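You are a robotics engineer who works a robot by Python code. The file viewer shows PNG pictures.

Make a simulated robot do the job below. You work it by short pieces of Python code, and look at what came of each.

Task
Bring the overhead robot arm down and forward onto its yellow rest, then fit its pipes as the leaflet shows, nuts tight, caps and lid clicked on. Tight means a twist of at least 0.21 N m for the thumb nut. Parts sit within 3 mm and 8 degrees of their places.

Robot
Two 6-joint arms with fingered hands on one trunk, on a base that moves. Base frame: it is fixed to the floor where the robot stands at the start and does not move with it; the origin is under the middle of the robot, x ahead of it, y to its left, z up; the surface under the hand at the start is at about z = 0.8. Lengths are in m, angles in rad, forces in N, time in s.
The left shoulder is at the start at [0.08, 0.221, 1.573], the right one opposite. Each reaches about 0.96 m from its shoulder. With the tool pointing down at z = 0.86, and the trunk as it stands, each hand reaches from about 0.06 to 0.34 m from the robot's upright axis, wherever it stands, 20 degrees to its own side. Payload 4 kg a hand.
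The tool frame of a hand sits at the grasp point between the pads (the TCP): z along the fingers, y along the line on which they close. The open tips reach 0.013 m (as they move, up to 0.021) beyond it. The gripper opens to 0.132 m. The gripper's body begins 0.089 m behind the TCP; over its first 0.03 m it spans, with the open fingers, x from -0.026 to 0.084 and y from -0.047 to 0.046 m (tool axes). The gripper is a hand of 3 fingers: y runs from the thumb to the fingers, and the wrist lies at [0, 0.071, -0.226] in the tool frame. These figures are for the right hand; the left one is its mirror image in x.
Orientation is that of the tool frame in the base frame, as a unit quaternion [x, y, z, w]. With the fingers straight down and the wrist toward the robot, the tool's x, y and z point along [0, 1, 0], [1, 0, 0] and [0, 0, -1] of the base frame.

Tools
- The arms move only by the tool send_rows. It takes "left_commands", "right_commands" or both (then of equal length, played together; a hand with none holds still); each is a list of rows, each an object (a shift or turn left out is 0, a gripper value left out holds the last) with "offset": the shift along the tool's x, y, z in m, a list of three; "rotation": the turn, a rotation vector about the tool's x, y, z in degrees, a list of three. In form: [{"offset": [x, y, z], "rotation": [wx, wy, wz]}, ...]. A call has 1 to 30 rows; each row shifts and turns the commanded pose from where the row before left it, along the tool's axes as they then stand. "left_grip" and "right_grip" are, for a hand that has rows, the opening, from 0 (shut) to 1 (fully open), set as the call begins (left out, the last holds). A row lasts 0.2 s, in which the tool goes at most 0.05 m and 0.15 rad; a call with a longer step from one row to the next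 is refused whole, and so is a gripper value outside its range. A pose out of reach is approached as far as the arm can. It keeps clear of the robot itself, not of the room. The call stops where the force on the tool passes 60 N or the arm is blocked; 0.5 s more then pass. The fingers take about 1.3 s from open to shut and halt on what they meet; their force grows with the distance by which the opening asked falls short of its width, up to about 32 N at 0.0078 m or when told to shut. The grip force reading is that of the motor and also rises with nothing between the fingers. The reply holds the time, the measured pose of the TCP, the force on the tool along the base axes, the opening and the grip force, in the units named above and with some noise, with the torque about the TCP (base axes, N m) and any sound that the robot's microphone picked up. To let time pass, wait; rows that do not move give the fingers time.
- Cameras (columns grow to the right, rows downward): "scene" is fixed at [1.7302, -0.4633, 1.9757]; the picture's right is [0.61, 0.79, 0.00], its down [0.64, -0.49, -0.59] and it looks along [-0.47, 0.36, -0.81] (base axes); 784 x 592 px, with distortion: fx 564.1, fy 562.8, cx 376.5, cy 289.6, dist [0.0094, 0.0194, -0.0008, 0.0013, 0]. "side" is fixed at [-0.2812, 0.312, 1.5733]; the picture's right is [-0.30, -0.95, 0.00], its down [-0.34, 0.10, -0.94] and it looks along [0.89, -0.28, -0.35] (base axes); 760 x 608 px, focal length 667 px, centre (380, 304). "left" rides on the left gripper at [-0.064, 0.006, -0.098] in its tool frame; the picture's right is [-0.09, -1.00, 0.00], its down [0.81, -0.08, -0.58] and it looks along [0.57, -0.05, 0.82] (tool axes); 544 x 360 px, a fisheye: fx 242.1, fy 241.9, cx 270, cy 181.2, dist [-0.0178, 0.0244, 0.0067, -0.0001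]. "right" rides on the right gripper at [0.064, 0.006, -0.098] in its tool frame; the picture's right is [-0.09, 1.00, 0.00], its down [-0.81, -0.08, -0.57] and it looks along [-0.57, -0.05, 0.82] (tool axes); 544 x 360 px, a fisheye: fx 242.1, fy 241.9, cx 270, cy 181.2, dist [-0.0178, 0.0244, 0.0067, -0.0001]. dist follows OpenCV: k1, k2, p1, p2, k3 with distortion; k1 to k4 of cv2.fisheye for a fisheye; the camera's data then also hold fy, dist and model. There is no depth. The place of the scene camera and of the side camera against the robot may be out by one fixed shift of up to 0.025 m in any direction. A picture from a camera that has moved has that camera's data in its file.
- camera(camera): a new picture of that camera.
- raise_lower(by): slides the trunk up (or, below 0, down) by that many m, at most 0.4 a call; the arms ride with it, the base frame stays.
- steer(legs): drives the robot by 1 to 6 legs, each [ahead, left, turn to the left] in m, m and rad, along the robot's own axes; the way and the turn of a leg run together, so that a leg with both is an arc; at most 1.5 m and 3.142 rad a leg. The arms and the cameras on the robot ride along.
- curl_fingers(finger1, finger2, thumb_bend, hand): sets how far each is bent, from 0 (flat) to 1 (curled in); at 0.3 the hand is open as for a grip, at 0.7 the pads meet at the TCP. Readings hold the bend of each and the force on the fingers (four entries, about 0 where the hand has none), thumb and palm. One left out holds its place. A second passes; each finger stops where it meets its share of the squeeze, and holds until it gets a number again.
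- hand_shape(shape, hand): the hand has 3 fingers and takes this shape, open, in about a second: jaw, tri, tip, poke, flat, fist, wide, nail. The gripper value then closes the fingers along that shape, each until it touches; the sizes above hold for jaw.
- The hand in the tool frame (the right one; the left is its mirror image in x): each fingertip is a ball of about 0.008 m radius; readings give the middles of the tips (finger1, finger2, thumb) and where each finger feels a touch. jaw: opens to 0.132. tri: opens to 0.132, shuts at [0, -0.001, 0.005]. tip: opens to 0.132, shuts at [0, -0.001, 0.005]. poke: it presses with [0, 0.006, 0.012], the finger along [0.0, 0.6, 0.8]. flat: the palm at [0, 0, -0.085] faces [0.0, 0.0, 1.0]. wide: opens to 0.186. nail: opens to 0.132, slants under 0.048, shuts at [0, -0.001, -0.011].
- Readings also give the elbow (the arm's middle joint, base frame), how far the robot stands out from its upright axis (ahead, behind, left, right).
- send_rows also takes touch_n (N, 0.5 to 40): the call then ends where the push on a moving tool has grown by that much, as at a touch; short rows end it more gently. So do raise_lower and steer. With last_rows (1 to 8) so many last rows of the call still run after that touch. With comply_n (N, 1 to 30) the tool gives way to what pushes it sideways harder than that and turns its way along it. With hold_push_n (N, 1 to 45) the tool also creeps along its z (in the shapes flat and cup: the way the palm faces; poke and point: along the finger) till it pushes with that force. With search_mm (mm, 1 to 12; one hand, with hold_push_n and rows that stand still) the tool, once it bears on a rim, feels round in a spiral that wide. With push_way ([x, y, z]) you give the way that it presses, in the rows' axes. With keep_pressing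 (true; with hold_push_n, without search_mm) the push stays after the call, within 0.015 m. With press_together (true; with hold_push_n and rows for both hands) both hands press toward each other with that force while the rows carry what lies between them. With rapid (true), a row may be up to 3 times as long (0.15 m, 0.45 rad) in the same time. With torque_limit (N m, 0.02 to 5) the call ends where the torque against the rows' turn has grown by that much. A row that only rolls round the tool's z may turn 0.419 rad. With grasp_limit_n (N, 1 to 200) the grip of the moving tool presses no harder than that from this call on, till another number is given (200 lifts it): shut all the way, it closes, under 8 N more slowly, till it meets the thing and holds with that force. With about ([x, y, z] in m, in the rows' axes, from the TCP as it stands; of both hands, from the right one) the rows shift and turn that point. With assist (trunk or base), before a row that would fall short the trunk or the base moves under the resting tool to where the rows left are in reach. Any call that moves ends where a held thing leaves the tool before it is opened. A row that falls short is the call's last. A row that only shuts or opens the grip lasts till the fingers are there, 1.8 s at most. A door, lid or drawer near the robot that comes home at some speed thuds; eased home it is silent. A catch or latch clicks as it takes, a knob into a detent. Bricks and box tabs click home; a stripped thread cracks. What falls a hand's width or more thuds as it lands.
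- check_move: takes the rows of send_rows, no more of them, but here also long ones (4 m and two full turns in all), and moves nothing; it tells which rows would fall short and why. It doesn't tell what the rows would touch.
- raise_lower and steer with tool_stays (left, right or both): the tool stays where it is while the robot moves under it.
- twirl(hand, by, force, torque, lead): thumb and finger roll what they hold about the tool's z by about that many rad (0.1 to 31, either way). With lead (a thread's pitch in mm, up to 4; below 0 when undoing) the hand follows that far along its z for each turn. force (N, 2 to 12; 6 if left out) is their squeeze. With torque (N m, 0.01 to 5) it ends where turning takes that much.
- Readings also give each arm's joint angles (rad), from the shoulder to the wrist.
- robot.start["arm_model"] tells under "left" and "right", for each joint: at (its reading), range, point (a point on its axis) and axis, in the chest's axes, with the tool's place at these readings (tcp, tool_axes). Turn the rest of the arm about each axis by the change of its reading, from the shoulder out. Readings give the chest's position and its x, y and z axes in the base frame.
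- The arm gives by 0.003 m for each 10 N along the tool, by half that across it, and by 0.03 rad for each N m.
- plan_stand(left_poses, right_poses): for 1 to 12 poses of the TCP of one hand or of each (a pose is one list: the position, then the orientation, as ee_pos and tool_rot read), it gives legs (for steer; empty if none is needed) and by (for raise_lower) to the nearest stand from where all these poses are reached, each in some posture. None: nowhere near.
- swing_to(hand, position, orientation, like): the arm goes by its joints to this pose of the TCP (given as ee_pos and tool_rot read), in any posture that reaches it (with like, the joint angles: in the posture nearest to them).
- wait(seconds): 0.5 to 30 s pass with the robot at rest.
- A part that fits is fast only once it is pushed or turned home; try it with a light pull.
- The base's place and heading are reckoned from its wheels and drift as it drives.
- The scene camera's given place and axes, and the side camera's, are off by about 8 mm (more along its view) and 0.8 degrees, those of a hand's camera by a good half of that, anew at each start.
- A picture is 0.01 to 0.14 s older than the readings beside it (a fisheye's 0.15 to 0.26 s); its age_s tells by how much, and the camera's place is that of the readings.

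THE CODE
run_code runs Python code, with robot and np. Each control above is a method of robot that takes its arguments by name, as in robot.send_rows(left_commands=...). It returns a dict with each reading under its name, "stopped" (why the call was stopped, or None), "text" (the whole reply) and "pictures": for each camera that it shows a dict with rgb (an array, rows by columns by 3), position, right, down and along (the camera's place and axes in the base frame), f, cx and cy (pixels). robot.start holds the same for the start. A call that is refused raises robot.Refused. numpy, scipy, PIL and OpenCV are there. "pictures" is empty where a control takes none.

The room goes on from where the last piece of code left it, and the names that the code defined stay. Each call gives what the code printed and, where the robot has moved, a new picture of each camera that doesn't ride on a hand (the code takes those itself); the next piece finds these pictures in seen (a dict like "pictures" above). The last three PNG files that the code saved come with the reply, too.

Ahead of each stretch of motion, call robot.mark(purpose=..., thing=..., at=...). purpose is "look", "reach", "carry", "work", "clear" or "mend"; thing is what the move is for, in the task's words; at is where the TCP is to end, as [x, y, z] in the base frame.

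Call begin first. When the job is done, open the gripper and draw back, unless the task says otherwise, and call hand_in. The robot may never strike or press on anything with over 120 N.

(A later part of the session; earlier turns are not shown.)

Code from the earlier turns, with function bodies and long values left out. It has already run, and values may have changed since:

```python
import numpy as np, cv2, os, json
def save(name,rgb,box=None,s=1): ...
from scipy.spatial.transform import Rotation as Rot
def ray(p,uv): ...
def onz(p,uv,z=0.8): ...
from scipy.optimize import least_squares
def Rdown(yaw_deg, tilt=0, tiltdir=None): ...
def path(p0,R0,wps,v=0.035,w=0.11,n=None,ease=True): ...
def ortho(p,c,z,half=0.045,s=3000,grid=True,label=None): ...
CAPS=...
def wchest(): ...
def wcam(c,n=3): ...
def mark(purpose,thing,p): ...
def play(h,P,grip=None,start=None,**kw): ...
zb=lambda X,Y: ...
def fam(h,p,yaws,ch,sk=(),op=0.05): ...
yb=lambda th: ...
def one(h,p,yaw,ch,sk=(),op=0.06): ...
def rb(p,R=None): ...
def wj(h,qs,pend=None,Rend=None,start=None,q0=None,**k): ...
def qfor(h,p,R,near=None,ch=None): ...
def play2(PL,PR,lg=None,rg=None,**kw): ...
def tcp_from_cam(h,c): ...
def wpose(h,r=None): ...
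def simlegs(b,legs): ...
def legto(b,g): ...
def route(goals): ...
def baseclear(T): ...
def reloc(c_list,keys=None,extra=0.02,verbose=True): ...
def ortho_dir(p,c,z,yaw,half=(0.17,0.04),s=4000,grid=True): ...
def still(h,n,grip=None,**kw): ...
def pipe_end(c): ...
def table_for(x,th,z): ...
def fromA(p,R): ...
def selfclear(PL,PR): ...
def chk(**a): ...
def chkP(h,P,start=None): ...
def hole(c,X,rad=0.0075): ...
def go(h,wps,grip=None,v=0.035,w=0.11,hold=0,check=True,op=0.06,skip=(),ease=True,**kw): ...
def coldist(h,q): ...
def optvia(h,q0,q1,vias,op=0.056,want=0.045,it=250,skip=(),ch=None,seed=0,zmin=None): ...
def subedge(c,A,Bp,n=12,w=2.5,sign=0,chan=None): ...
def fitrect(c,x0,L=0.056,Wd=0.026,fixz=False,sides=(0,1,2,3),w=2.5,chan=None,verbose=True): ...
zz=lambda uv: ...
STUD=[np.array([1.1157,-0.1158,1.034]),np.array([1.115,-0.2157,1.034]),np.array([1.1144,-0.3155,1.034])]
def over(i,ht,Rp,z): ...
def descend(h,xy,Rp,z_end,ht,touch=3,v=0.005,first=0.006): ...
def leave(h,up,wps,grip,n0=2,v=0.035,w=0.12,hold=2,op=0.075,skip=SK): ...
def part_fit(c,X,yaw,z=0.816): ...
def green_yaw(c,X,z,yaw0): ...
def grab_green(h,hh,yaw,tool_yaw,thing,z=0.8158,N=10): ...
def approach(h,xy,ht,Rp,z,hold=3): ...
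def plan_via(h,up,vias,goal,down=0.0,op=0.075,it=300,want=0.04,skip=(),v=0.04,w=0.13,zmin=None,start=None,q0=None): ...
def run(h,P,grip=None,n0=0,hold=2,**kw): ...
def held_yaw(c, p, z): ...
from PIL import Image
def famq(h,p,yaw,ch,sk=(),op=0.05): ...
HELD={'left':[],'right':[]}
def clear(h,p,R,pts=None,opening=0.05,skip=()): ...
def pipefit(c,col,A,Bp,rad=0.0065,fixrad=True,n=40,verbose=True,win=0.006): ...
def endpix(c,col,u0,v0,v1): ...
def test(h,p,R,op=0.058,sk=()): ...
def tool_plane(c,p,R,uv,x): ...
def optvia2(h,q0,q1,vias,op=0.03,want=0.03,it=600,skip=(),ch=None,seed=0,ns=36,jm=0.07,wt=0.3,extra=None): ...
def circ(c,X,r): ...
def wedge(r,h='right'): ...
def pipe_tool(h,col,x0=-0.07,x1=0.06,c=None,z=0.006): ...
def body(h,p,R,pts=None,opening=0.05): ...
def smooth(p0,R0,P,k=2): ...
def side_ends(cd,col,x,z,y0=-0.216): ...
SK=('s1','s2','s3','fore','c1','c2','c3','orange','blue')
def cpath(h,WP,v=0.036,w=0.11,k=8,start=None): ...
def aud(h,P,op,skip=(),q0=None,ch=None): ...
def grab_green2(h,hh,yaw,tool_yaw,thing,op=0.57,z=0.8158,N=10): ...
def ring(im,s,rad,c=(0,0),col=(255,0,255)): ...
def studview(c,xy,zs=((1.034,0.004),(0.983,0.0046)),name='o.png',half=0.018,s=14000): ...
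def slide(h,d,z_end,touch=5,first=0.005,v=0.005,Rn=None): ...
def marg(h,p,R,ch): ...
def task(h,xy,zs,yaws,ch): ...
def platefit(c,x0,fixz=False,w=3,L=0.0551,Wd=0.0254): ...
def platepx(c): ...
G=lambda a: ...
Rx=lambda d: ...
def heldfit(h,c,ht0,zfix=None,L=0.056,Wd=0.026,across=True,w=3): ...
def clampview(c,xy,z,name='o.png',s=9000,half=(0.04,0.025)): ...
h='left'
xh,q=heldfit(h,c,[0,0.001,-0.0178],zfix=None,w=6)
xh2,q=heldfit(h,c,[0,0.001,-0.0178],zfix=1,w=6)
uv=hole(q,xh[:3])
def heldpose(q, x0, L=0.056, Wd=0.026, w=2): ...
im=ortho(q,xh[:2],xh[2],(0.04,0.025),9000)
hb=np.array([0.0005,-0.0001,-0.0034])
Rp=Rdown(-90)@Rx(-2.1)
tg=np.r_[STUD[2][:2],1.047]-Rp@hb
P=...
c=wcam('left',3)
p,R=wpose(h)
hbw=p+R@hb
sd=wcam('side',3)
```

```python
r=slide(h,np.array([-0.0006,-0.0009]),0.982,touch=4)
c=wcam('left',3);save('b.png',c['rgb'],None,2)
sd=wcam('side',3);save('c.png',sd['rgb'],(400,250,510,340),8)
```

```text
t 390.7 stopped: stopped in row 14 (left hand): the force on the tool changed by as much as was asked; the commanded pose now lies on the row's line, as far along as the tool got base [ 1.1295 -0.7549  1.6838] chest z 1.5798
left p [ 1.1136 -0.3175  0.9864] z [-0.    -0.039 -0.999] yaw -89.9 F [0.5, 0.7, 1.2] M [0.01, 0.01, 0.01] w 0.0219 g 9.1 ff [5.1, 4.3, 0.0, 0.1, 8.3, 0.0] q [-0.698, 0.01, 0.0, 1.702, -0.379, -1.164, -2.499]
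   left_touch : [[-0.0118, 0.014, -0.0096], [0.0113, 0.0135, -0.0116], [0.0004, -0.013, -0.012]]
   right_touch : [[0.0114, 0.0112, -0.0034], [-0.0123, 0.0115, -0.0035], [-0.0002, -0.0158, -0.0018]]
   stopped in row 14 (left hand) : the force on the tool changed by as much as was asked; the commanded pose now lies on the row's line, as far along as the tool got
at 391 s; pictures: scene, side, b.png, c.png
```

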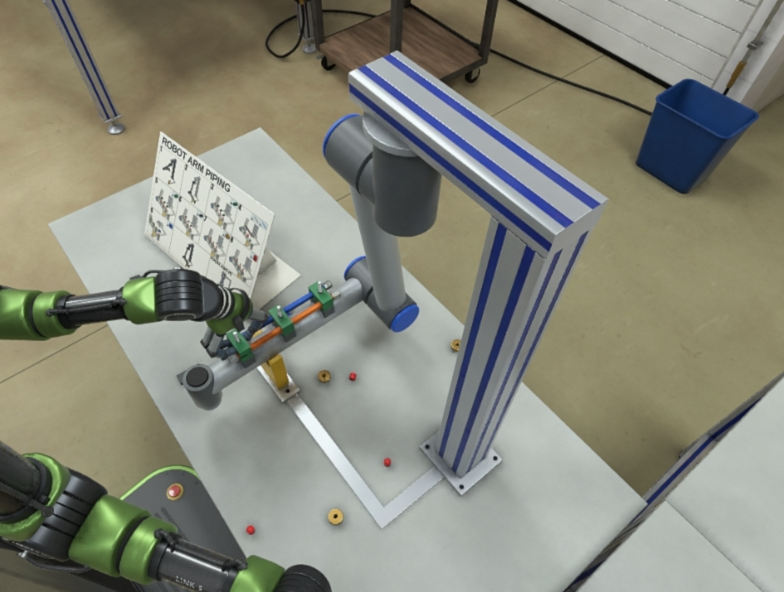

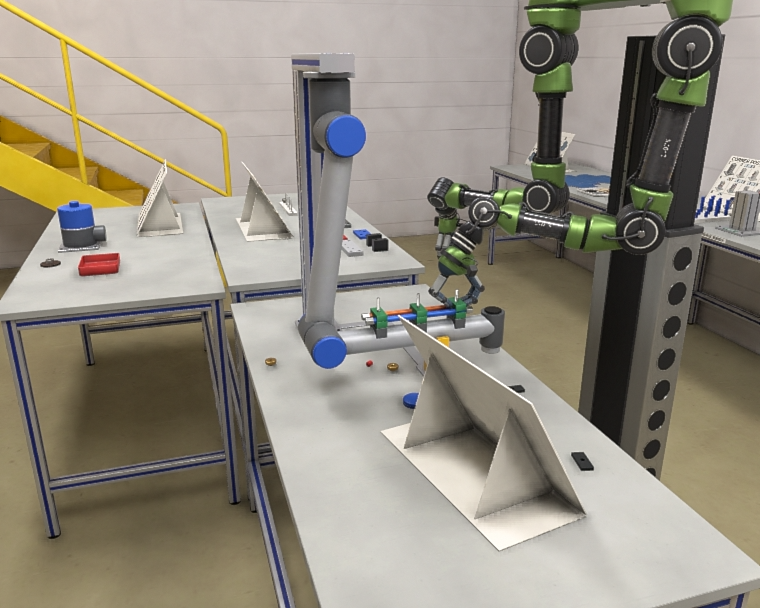

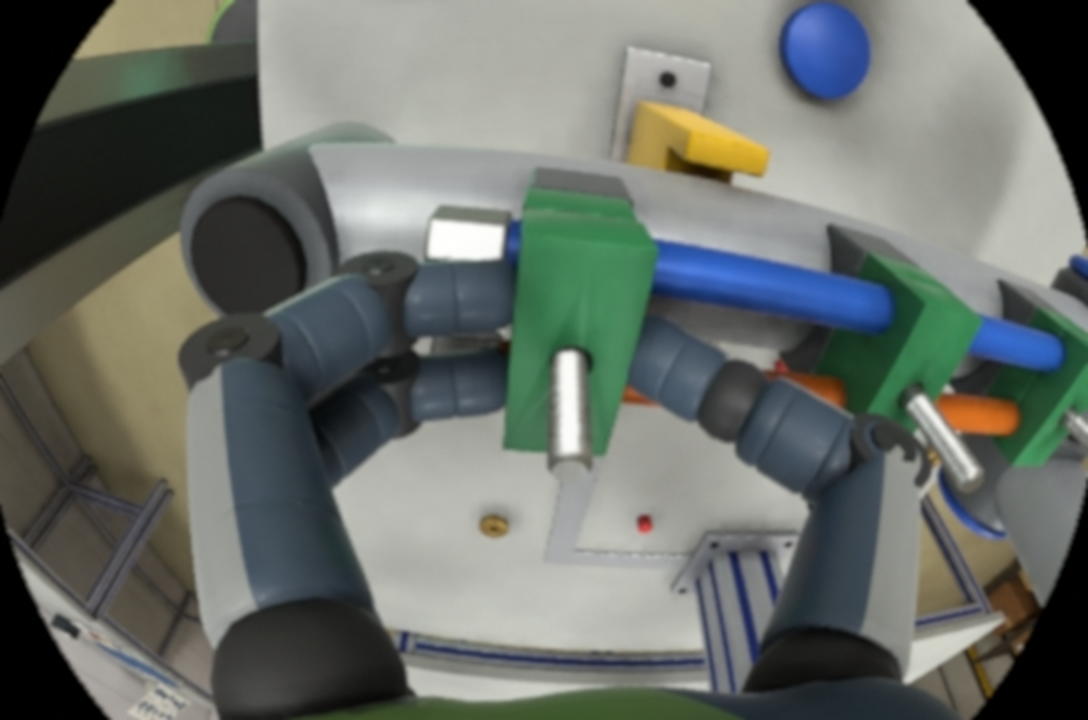

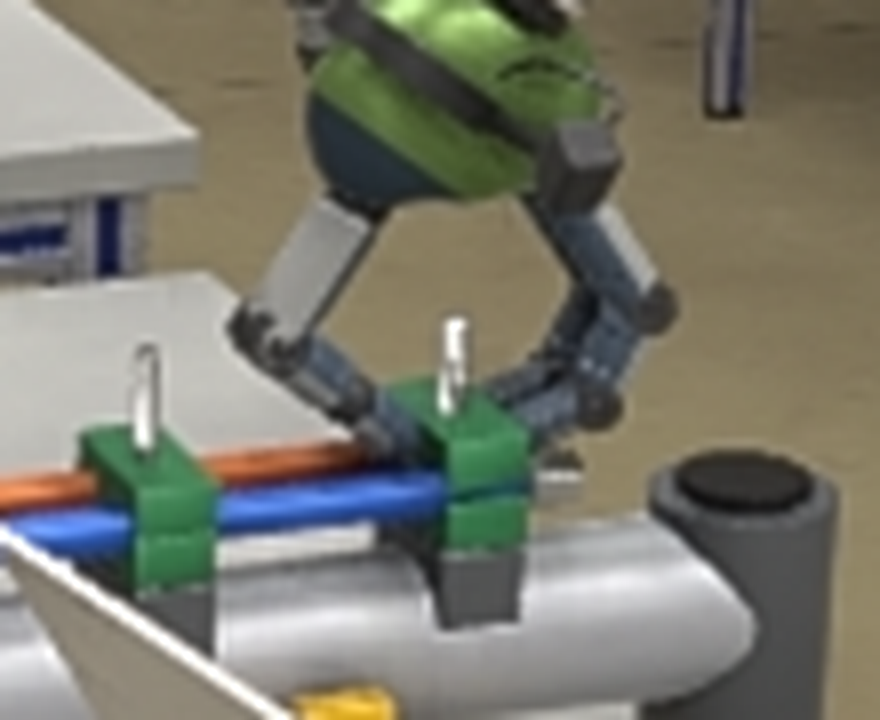

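```python
p,R=wpose(h)
mark('clear','upper clamp half 3',p+[0,0,0.056])
r=play(h,[(p+[0,0,0.0015],R),(p+[0,0,0.003],R),(p+[0,0,0.003],R)],grip=0.27,start=(p,R));HELD['left']=[]
c=wcam('left',3);save('b.png',c['rgb'],None,2)
sd=wcam('side',3);save('c.png',sd['rgb'],(400,250,510,340),8)
```

```text
t 391.7 stopped: None base [ 1.1295 -0.7549  1.6838] chest z 1.5799
left p [ 1.1145 -0.3155  0.9891] z [ 0.001 -0.037 -0.999] yaw -89.9 F [0.7, -0.1, 0.3] M [0.02, -0.01, -0.01] w 0.0355 g 0.0 ff [0.0, 0.0, 0.0, 0.0, 0.0, 0.0] q [-0.698, 0.014, 0.0, 1.705, -0.379, -1.169, -2.503]
   right_touch : [[0.0113, 0.0103, -0.003], [-0.0112, 0.0113, -0.0037], [0.0013, -0.0152, -0.002]]
at 392 s; pictures: scene, side, b.png, c.png
```

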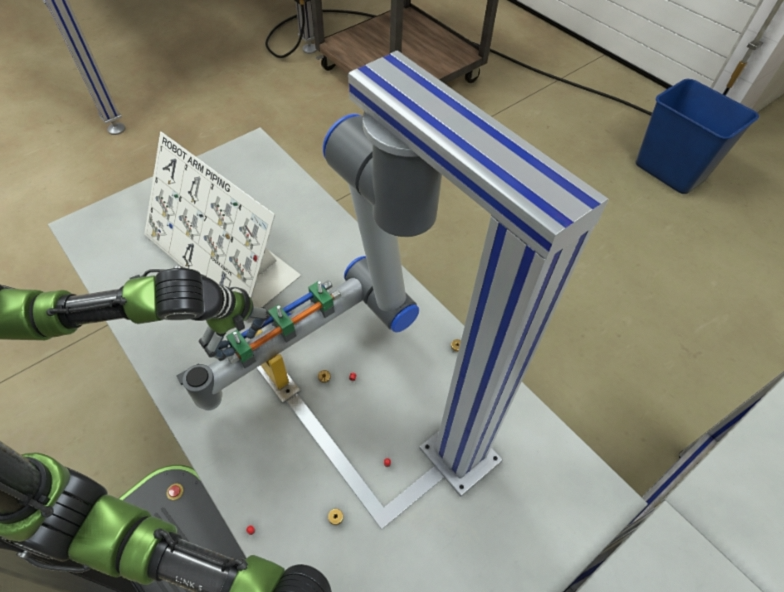

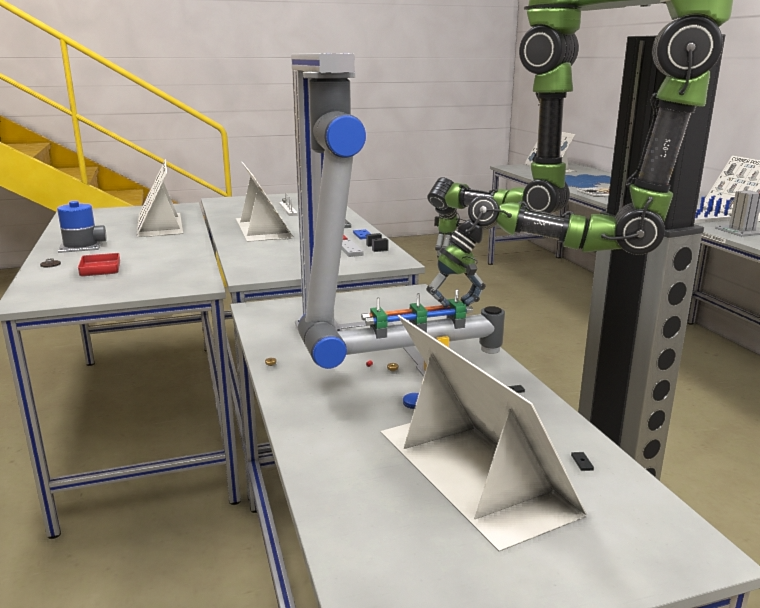

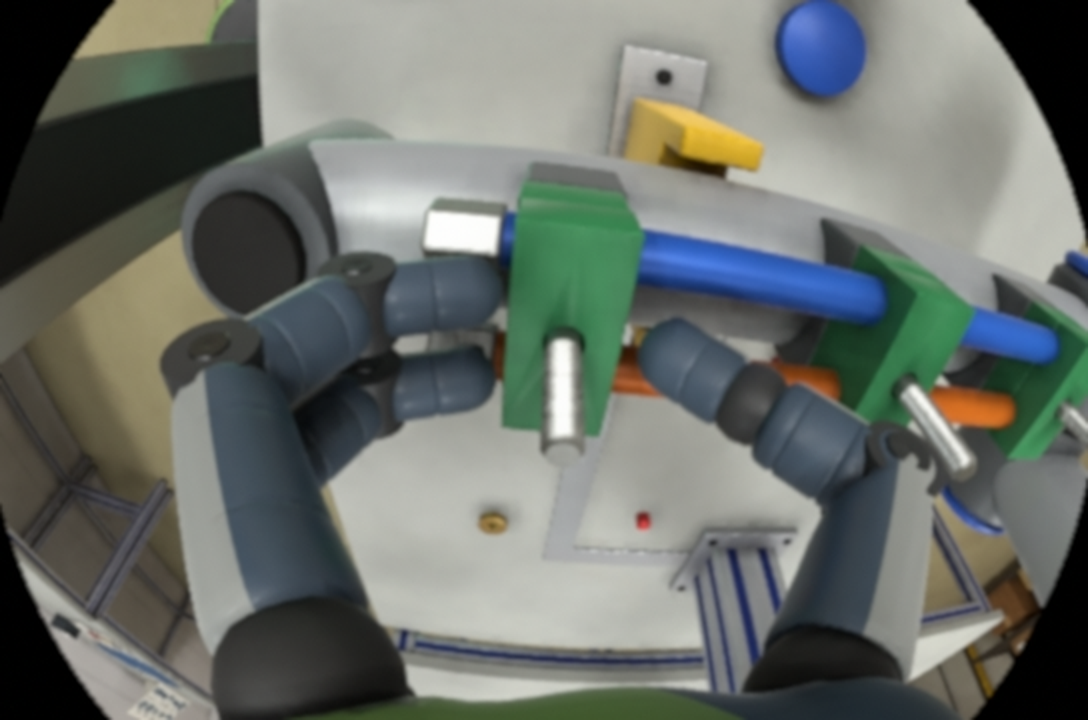

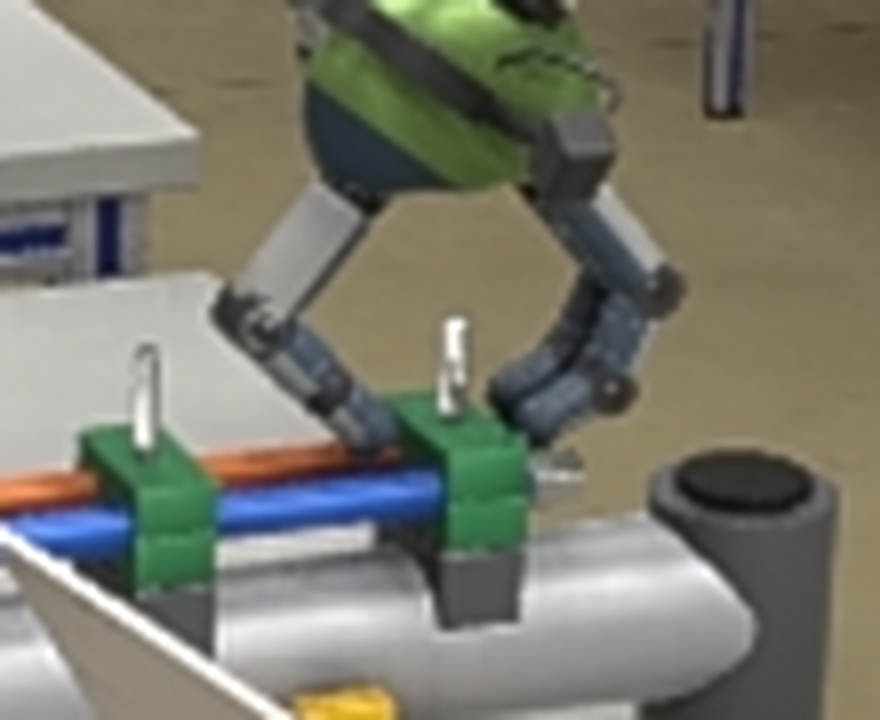

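```python
print({k:(np.round(a,3).tolist(),np.round(b,3).tolist(),c_) for k,(a,b,c_) in CAPS.items()})
ch=wchest()
print(test('right',(1.115,-0.116,1.05),Rdown(-90),0.026))
print(test('right',(1.115,-0.116,1.002),Rdown(-90),0.026,SK))
print(test('right',(1.115,-0.116,1.05),Rdown(90),0.026))
print(test('left',(0.68,-0.409,0.84),Rdown(77.4),0.04))
```

```text
{'upper': ([1.198, -0.057, 1.402], [1.198, 0.013, 0.929], 0.032), 'sh': ([1.185, -0.057, 1.402], [1.3, -0.057, 1.402], 0.052), 'base': ([1.295, -0.057, 1.38], [1.295, -0.057, 1.55], 0.062), 'beam': ([1.25, -0.057, 1.55], [1.55, -0.057, 1.55], 0.05), 'post': ([1.521, -0.057, 0.8], [1.521, -0.057, 1.55], 0.057), 'elbow': ([1.095, 0.013, 0.929], [1.22, 0.013, 0.929], 0.048), 'fore': ([1.115, 0.013, 0.929], [1.115, -0.417, 0.929], 0.029), 'wr': ([1.115, -0.417, 0.88], [1.115, -0.417, 0.945], 0.033), 's1': ([1.115, -0.117, 0.95], [1.115, -0.117, 1.031], 0.004), 's2': ([1.115, -0.217, 0.95], [1.115, -0.217, 1.031], 0.004), 's3': ([1.115, -0.317, 0.95], [1.115, -0.317, 1.031], 0.004), 'restL': ([1.08, -0.266, 0.8], [1.08, -0.266, 0.92], 0.016), 'restR': ([1.15, -0.266, 0.8], [1.15, -0.266, 0.92], 0.016), 'c1': ([1.095, -0.116, 0.97], [1.135, -0.116, 0.97], 0.016), 'c2': ([1.095, -0.216, 0.97], [1.135, -0.216, 0.97], 0.016), 'c3': ([1.095, -0.316, 0.97], [1.135, -0.316, 0.97], 0.016), 'orange': ([1.132, -0.353, 0.984], [1.132, -0.079, 0.984], 0.007), 'blue': ([1.098, -0.353, 0.984], [1.098, -0.079, 0.984], 0.007)}
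[(0.34, (0.001, 'held-s1'), 0.313, [-0.33, 0.39, 0.0, 1.38, -0.31, -1.14, -2.66])]
[(0.39, (0.051, 'fing-upper'), 0.313, [-0.33, 0.38, 0.0, 1.24, -0.33, -1.0, -2.61])]
[]
[(0.25, (0.074, 'fing-leaf'), 0.28, [0.39, 0.2, 0.0, 1.02, -0.45, -1.76, -0.69])]
at 392 s; pictures: none, as the robot has not moved
```

```python
for i,k in enumerate(('u1','u2','u3')):
    y=-0.116-0.1*i;CAPS[k]=(np.array([1.098,y,0.987]),np.array([1.132,y,0.987]),0.014)
    a,b,c_=CAPS['s%d'%(i+1)];CAPS['s%d'%(i+1)]=(a,b,c_)
SK=SK+('u1','u2','u3')
cr=wcam('right',3);xr,qr=heldfit('right',cr,[0,-0.002,-0.005],L=0.0551,Wd=0.0254,w=4);xr6=heldpose(qr,xr,L=0.0551,Wd=0.0254)
Image.fromarray(ortho(qr,xr[:2],xr[2],(0.04,0.025),9000)).save('b.png')
pL,RL=wpose('left')
PL0=path(pL,RL,[(pL+[0,-0.001,0.01],RL),(pL+[0,-0.001,0.056],RL)],v=0.02,ease=False)
PL=PL0+cpath('left',[((1.04,-0.33,1.05),-65),((0.92,-0.36,0.99),-10),((0.77,-0.40,0.90),55),((0.68,-0.409,0.845),77.4)],start=PL0[-1],v=0.04,w=0.125)
aud('left',PL,0.036,skip=('s3','c3','u3','orange','blue'));print(chkP('left',PL))
PR=cpath('right',[((1.52,-0.48,0.99),165),((1.33,-0.37,1.07),215),((1.17,-0.22,1.10),260),((1.118,-0.135,1.085),270),((1.115,-0.118,1.05),270)],v=0.032,w=0.11,k=6)
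aud('right',PR,0.026);print(chkP('right',PR));print(selfclear(PL,PR))
```

```text
rect [-0.0002 -0.0021 -0.0056] yaw 0.37 med res 0.19 [7, 12, 5, 12]
pose [ 0.0003 -0.0021 -0.0065] [-1.45  0.73  0.06] 0.2 [7, 12, 6, 12]
left 28 clear [24, 37, 53, 57, 73, 94, 103, 108, 111, 114, 118, 119, 121, 124, 129, 136, 145, 155, 154, 149, 143, 137, 128, 118, 106, 93, 82, 78] (0.024, 'fing-s2') ikerr 0.0 jm 0.1 col 0.17 dq 0.12 qend [ 0.4   0.19  0.    1.04 -0.45 -1.77 -0.7 ]
True
right 26 clear [131, 140, 150, 161, 171, 181, 192, 203, 214, 225, 217, 203, 189, 170, 149, 131, 117, 105, 87, 69, 59, 59, 55, 34, 11, 1] (0.001, 'held-s1') ikerr 0.0 jm 0.31 col 0.039 dq 0.13 qend [-0.33  0.38  0.    1.38 -0.31 -1.14 -2.66]
CHECK: right hand would fall short: row 6, 7, 8, 9 (row 6: the arm would meet the robot's body; short by 0.004 m and 0.017 rad; another posture of the arm reaches the last pose; with assist the robot looks for a place from which the rows are in reach)
right fingertips at the last pose, as now bent (base frame): [[1.118, -0.132, 1.061], [1.094, -0.133, 1.061], [1.106, -0.101, 1.063]]
False
0.172
at 392 s; pictures: scene, side, b.png
```

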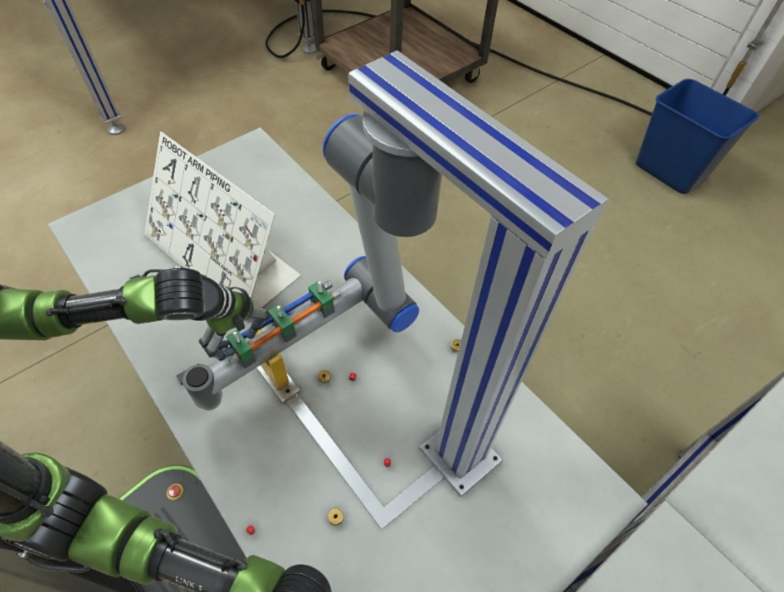

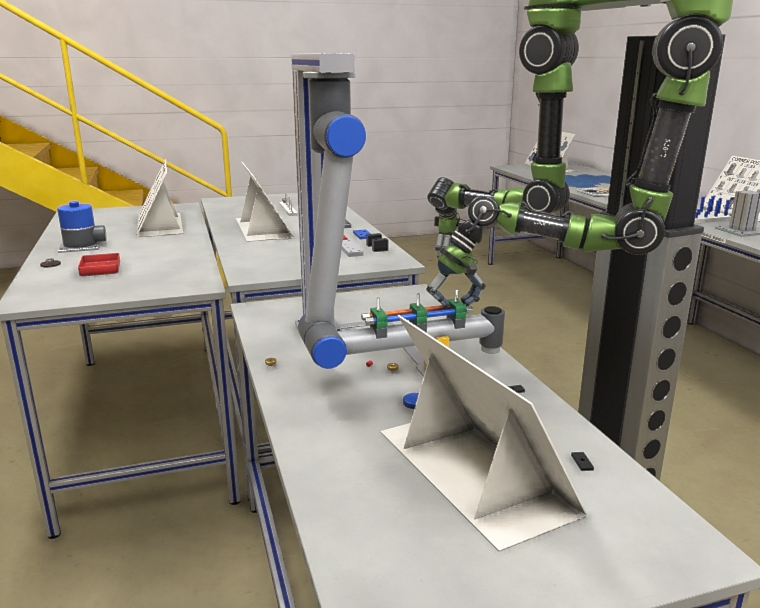

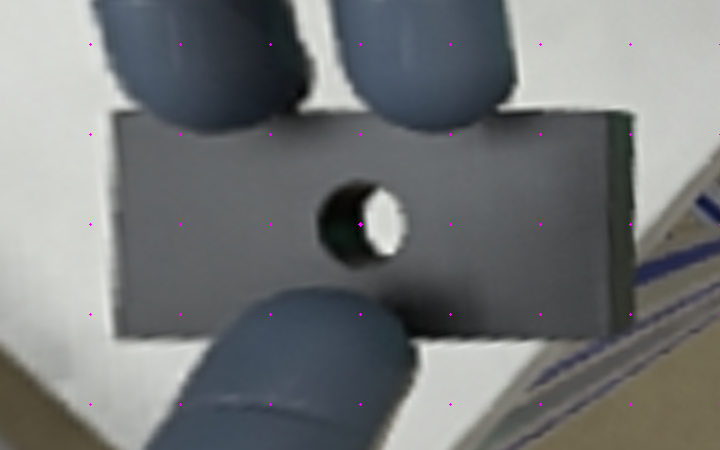

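```python
hbR=np.array([0.0001,-0.0019,0.002]);RpR=Rdown(270)@Rx(1.0)
tgR=np.r_[STUD[0][:2],1.047]-RpR@hbR
PR=cpath('right',[((1.56,-0.39,0.985),160),((1.37,-0.275,1.06),212),((1.18,-0.20,1.10),258),((1.12,-0.135,1.085),270),(tgR,RpR)],v=0.032,w=0.11,k=6)
aud('right',PR,0.026);print(chkP('right',PR));print(selfclear(PL,PR),tgR)
```

```text
right 27 clear [129, 136, 144, 152, 160, 169, 178, 187, 183, 172, 164, 160, 149, 141, 140, 146, 147, 139, 120, 99, 82, 69, 58, 51, 32, 10, 0] (0.0, 'held-s1') ikerr 0.0 jm 0.32 col 0.147 dq 0.12 qend [-0.33  0.37  0.    1.39 -0.32 -1.12 -2.65]
True
0.216 [ 1.1156 -0.1177  1.049 ]
at 392 s; pictures: scene, side
```

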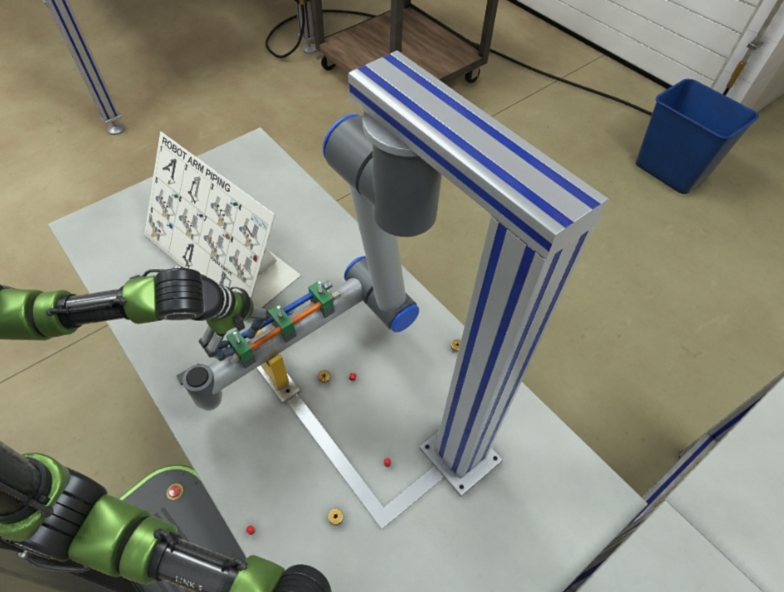

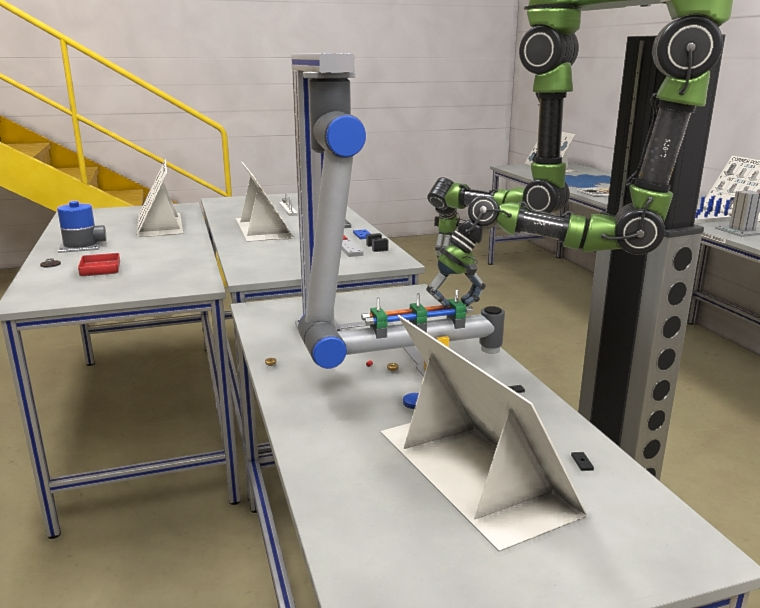

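```python
r=play('left',PL0)
mark('carry','black plate for stud 1',tgR)
PL1=PL[len(PL0):]
r=play2(PL1,PR+[PR[-1]]*2)
cr=wcam('right',3);p,R=wpose('right')
xr,qr=heldfit('right',cr,[0,-0.002,-0.0058],L=0.0551,Wd=0.0254,w=3)
hbw=p+R@hbR;print('hole bottom',hbw)
clampview(cr,hbw[:2],0.999,'a.png');save('b.png',cr['rgb'],None,2)
cl=wcam('left',3);x1=platefit(cl,[0.6799,-0.4093,0.808,np.radians(-12.6)],fixz=True,w=8);platefit(cl,x1,fixz=False,w=2)
sd=wcam('side',3);save('c.png',sd['rgb'],(330,260,440,350),8)
```

```text
t 392.9 stopped: None base [ 1.1295 -0.7549  1.6838] chest z 1.5799
left p [ 1.113  -0.3176  1.0467] z [ 0.001 -0.035 -0.999] yaw -89.8 F [-0.4, 0.7, 0.5] M [-0.01, -0.02, -0.04] w 0.0355 g 0.0 ff [0.1, 0.0, 0.0, 0.1, 0.1, 0.0] q [-0.7, 0.028, 0.0, 1.857, -0.36, -1.323, -2.564]
   right_touch : [[0.0112, 0.0107, -0.0037], [-0.0116, 0.0114, -0.0026], [-0.0001, -0.0144, -0.0019]]
t 399.5 stopped: None base [ 1.1295 -0.7549  1.6838] chest z 1.58
left p [ 0.6801 -0.4068  0.8447] z [-0.003  0.001 -1.   ] yaw 77.0 F [0.2, 0.2, 0.2] M [-0.01, 0.0, 0.0] w 0.0355 g 0.0 ff [0.0, 0.1, 0.0, 0.0, 0.0, 0.1] q [0.396, 0.173, 0.0, 1.075, -0.457, -1.778, -0.705]
right p [ 1.1151 -0.1168  1.0497] z [ 0.002  0.018 -1.   ] yaw -89.9 F [0.7, -0.3, -0.5] M [0.0, 0.0, -0.04] w 0.015 g 10.5 ff [4.0, 4.1, 0.0, 0.1, 8.0, 0.0] q [-0.339, 0.353, 0.0, 1.433, -0.321, -1.138, -2.655]
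   left_mean force : [-0.01, -0.02, 0.04]
   right_mean force : [-0.25, 0.01, -0.36]
   right_touch : [[0.0112, 0.0115, -0.0032], [-0.0115, 0.0107, -0.0026], [0.0003, -0.0148, -0.0023]]
rect [-0.0003 -0.0027 -0.0057] yaw 1.1 med res 0.22 [7, 12, 7, 12]
hole bottom [ 1.1152 -0.1149  1.0477]
rect [ 0.6798 -0.4079  0.808 ] yaw -12.34 med res 0.3 [12, 12, 11, 12]
rect [ 0.6804 -0.4077  0.8094] yaw -12.32 med res 0.19 [12, 11, 12, 12]
at 400 s; pictures: scene, side, a.png, b.png, c.png
```

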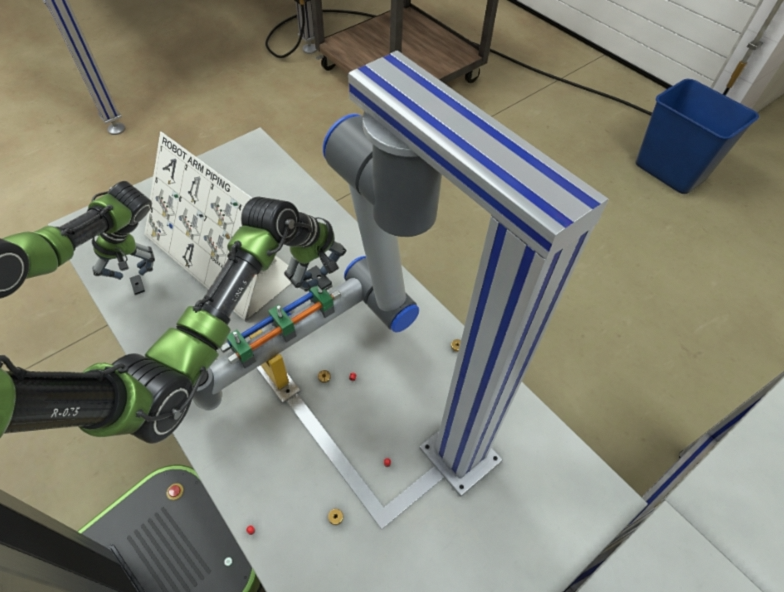

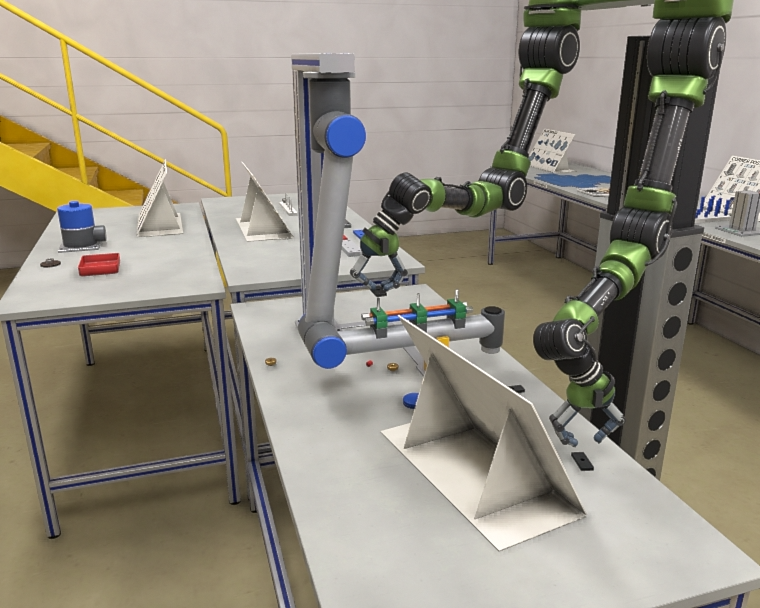

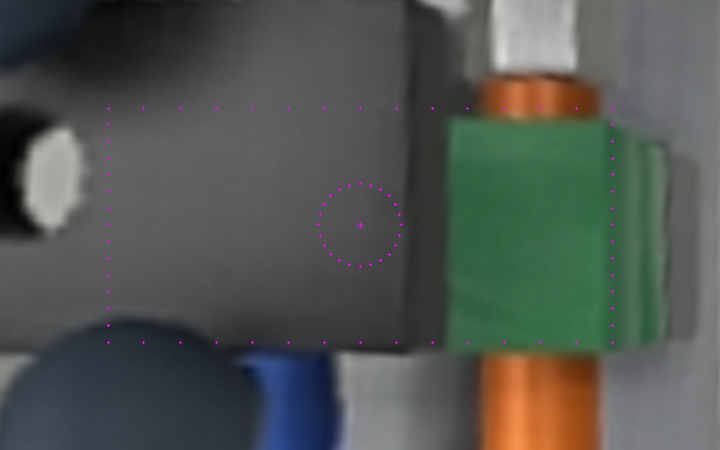

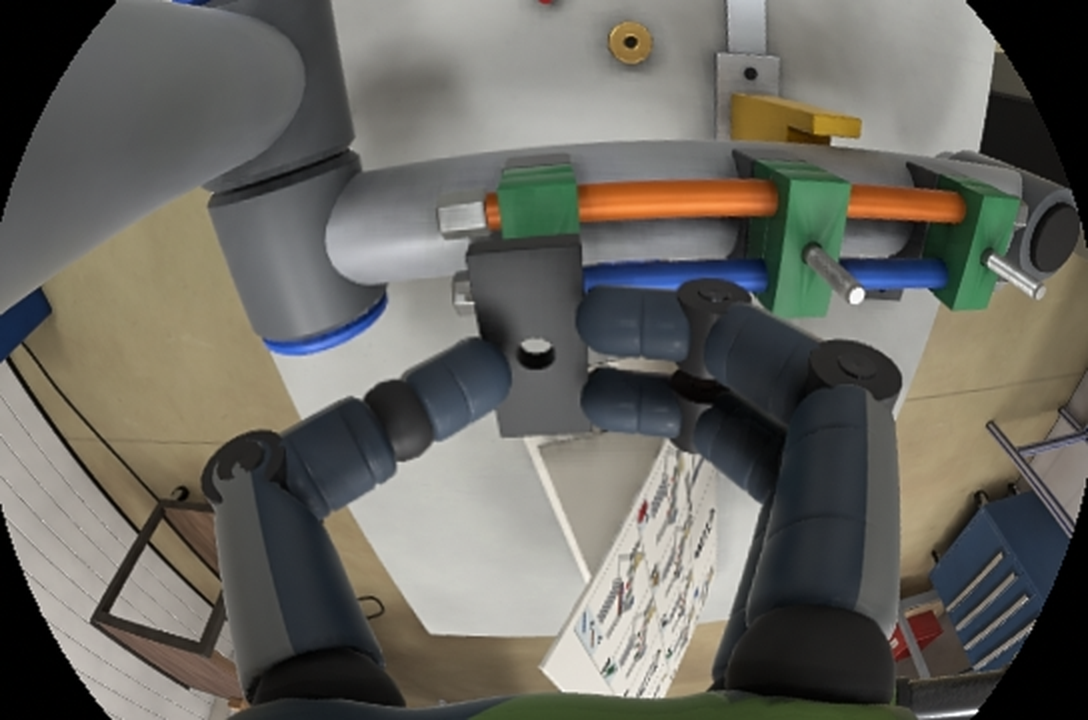

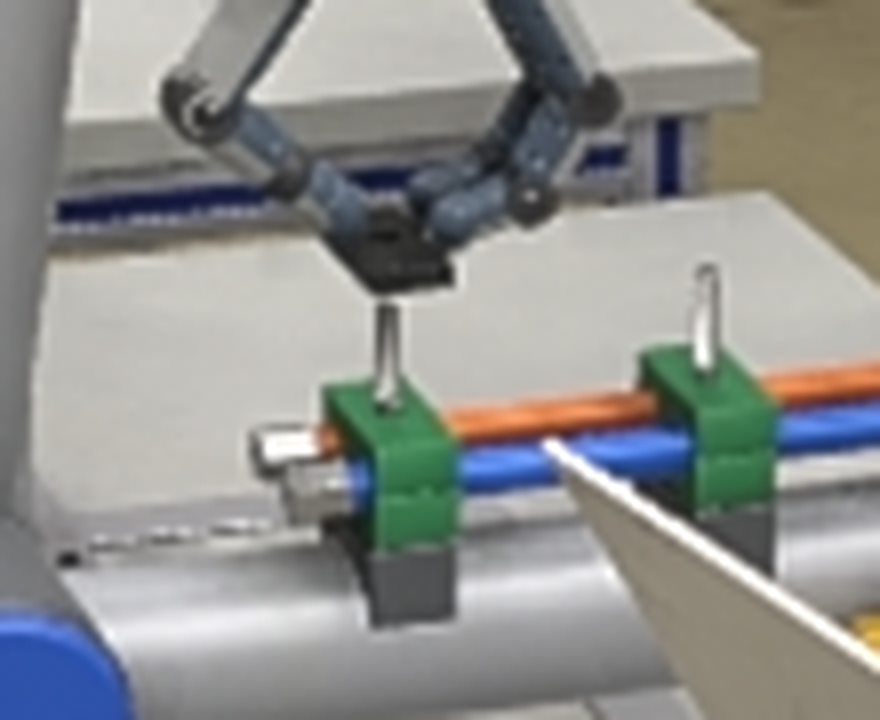

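```python
mark('carry','black plate for stud 1',[1.115,-0.1188,1.001])
r=slide('right',np.array([-0.0002,-0.0019]),0.998,touch=3)
cr=wcam('right',3);save('b.png',cr['rgb'],None,2)
sd=wcam('side',3);save('c.png',sd['rgb'],(330,260,440,350),8)
```

```text
t 402.5 stopped: stopped in row 12 (right hand): the force on the tool changed by as much as was asked; the commanded pose now lies on the row's line, as far along as the tool got base [ 1.1295 -0.7549  1.6838] chest z 1.579
right p [ 1.1173 -0.1198  1.0055] z [ 0.003  0.016 -1.   ] yaw -89.9 F [0.6, 3.1, -1.1] M [-0.02, 0.03, -0.02] w 0.0153 g 9.6 ff [3.9, 3.6, 0.0, 0.1, 10.7, 0.0] q [-0.339, 0.34, 0.0, 1.323, -0.344, -1.023, -2.608]
   right_touch : [[0.0134, 0.0114, -0.003], [-0.0138, 0.0109, -0.0025], [0.0005, -0.0143, -0.0014]]
   stopped in row 12 (right hand) : the force on the tool changed by as much as was asked; the commanded pose now lies on the row's line, as far along as the tool got
at 402 s; pictures: scene, side, b.png, c.png
```

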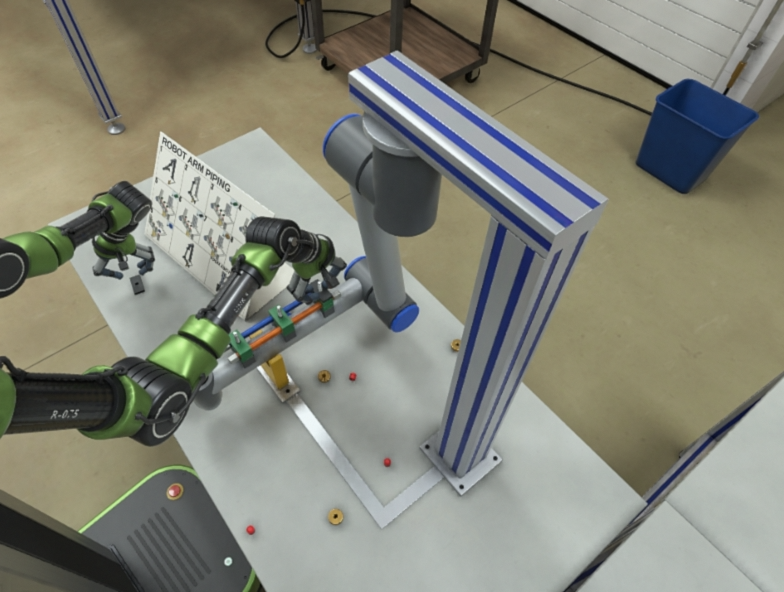

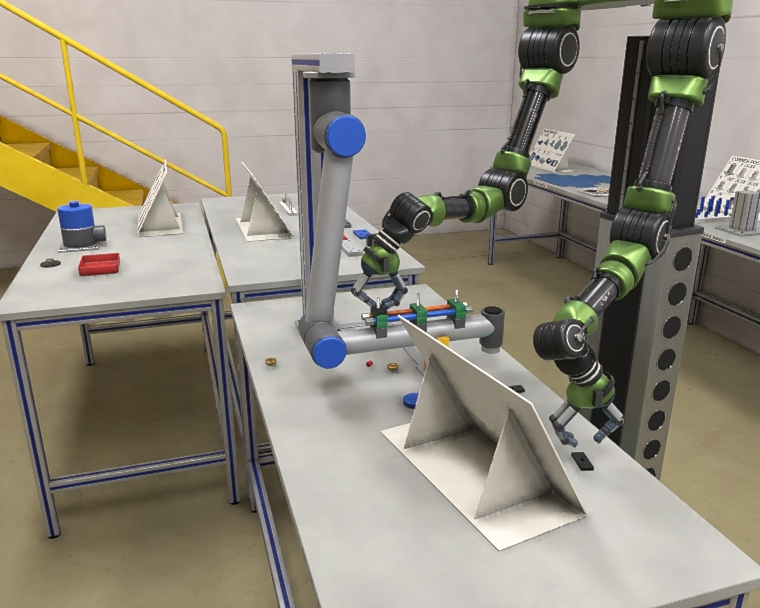

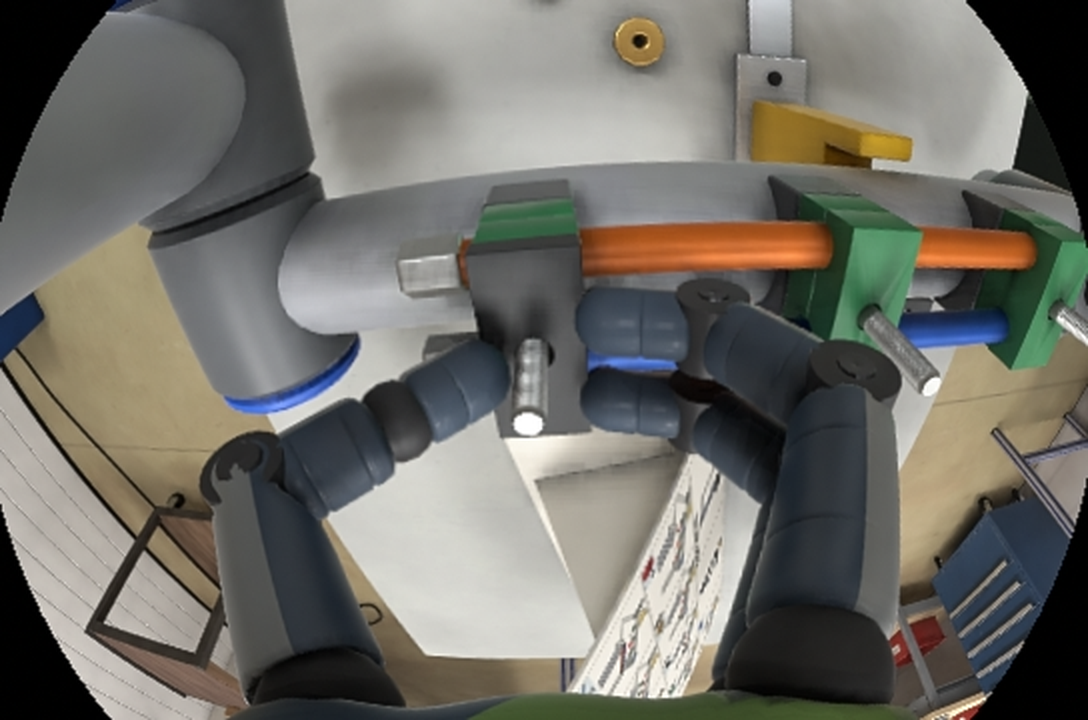

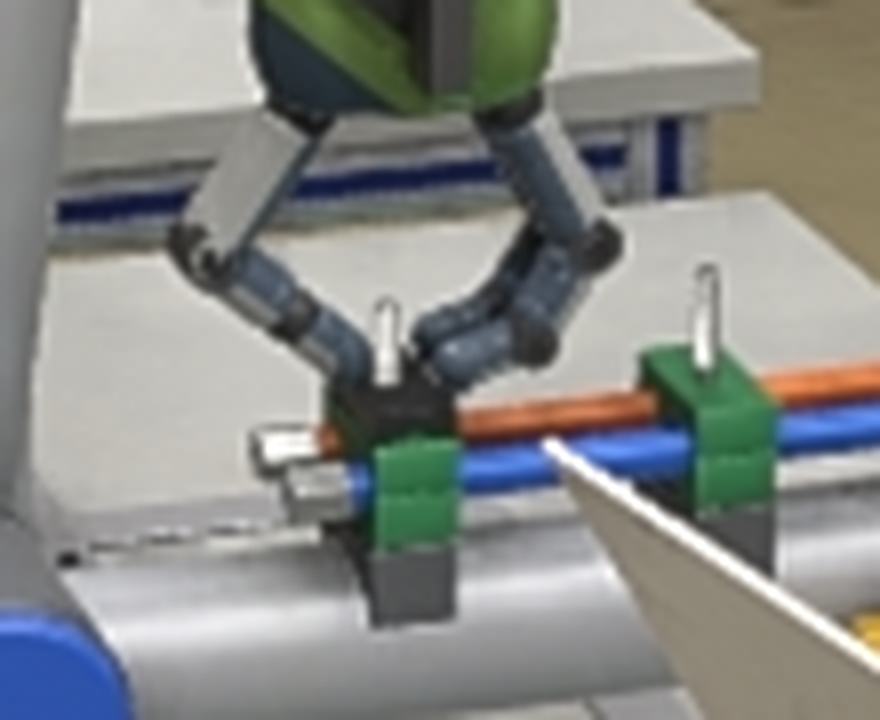

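```python
h='right';p,R=wpose(h)
r=play(h,[(p+[-0.0003,0.0013,-0.001],R),(p+[-0.0003,0.0013,-0.003],R),(p+[-0.0003,0.0013,-0.005],R)],start=(p,R),touch_n=5)
p,R=wpose(h);mark('clear','black plate for stud 1',p+[0,0,0.045])
r=play(h,[(p,R),(p+[0,0,0.001],R),(p+[0,0,0.002],R)],grip=0.32,start=(p,R));HELD['right']=[]
cr=wcam('right',3);save('b.png',cr['rgb'],None,2)
sd=wcam('side',3);save('c.png',sd['rgb'],(330,260,440,350),8)
xp=platefit(cr,[1.116,-0.117,1.007,0],fixz=False,w=4)
```

```text
t 403.4 stopped: None base [ 1.1295 -0.7549  1.6838] chest z 1.5785
right p [ 1.1158 -0.1185  1.0029] z [ 0.002  0.019 -1.   ] yaw -89.9 F [0.3, -1.4, 4.2] M [-0.06, 0.01, 0.0] w 0.0154 g 9.9 ff [5.2, 5.3, 0.0, 0.0, 10.3, 0.1] q [-0.34, 0.346, 0.0, 1.307, -0.346, -1.014, -2.602]
   right_touch : [[0.0127, 0.0107, -0.0028], [-0.0124, 0.0117, -0.0027], [-0.0004, -0.0152, -0.0018]]
t 405.2 stopped: None base [ 1.1295 -0.7549  1.6838] chest z 1.5796
right p [ 1.1163 -0.12    1.0031] z [ 0.     0.018 -1.   ] yaw -89.9 F [-0.2, 0.8, -1.1] M [-0.02, 0.0, 0.01] w 0.0422 g 0.1 ff [0.1, 0.0, 0.1, 0.1, 0.0, 0.0] q [-0.339, 0.346, 0.0, 1.309, -0.346, -1.014, -2.604]
rect [ 1.1192 -0.1182  1.0116] yaw -0.06 med res 0.28 [11, 12, 11, 4]
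at 405 s; pictures: scene, side, b.png, c.png
```

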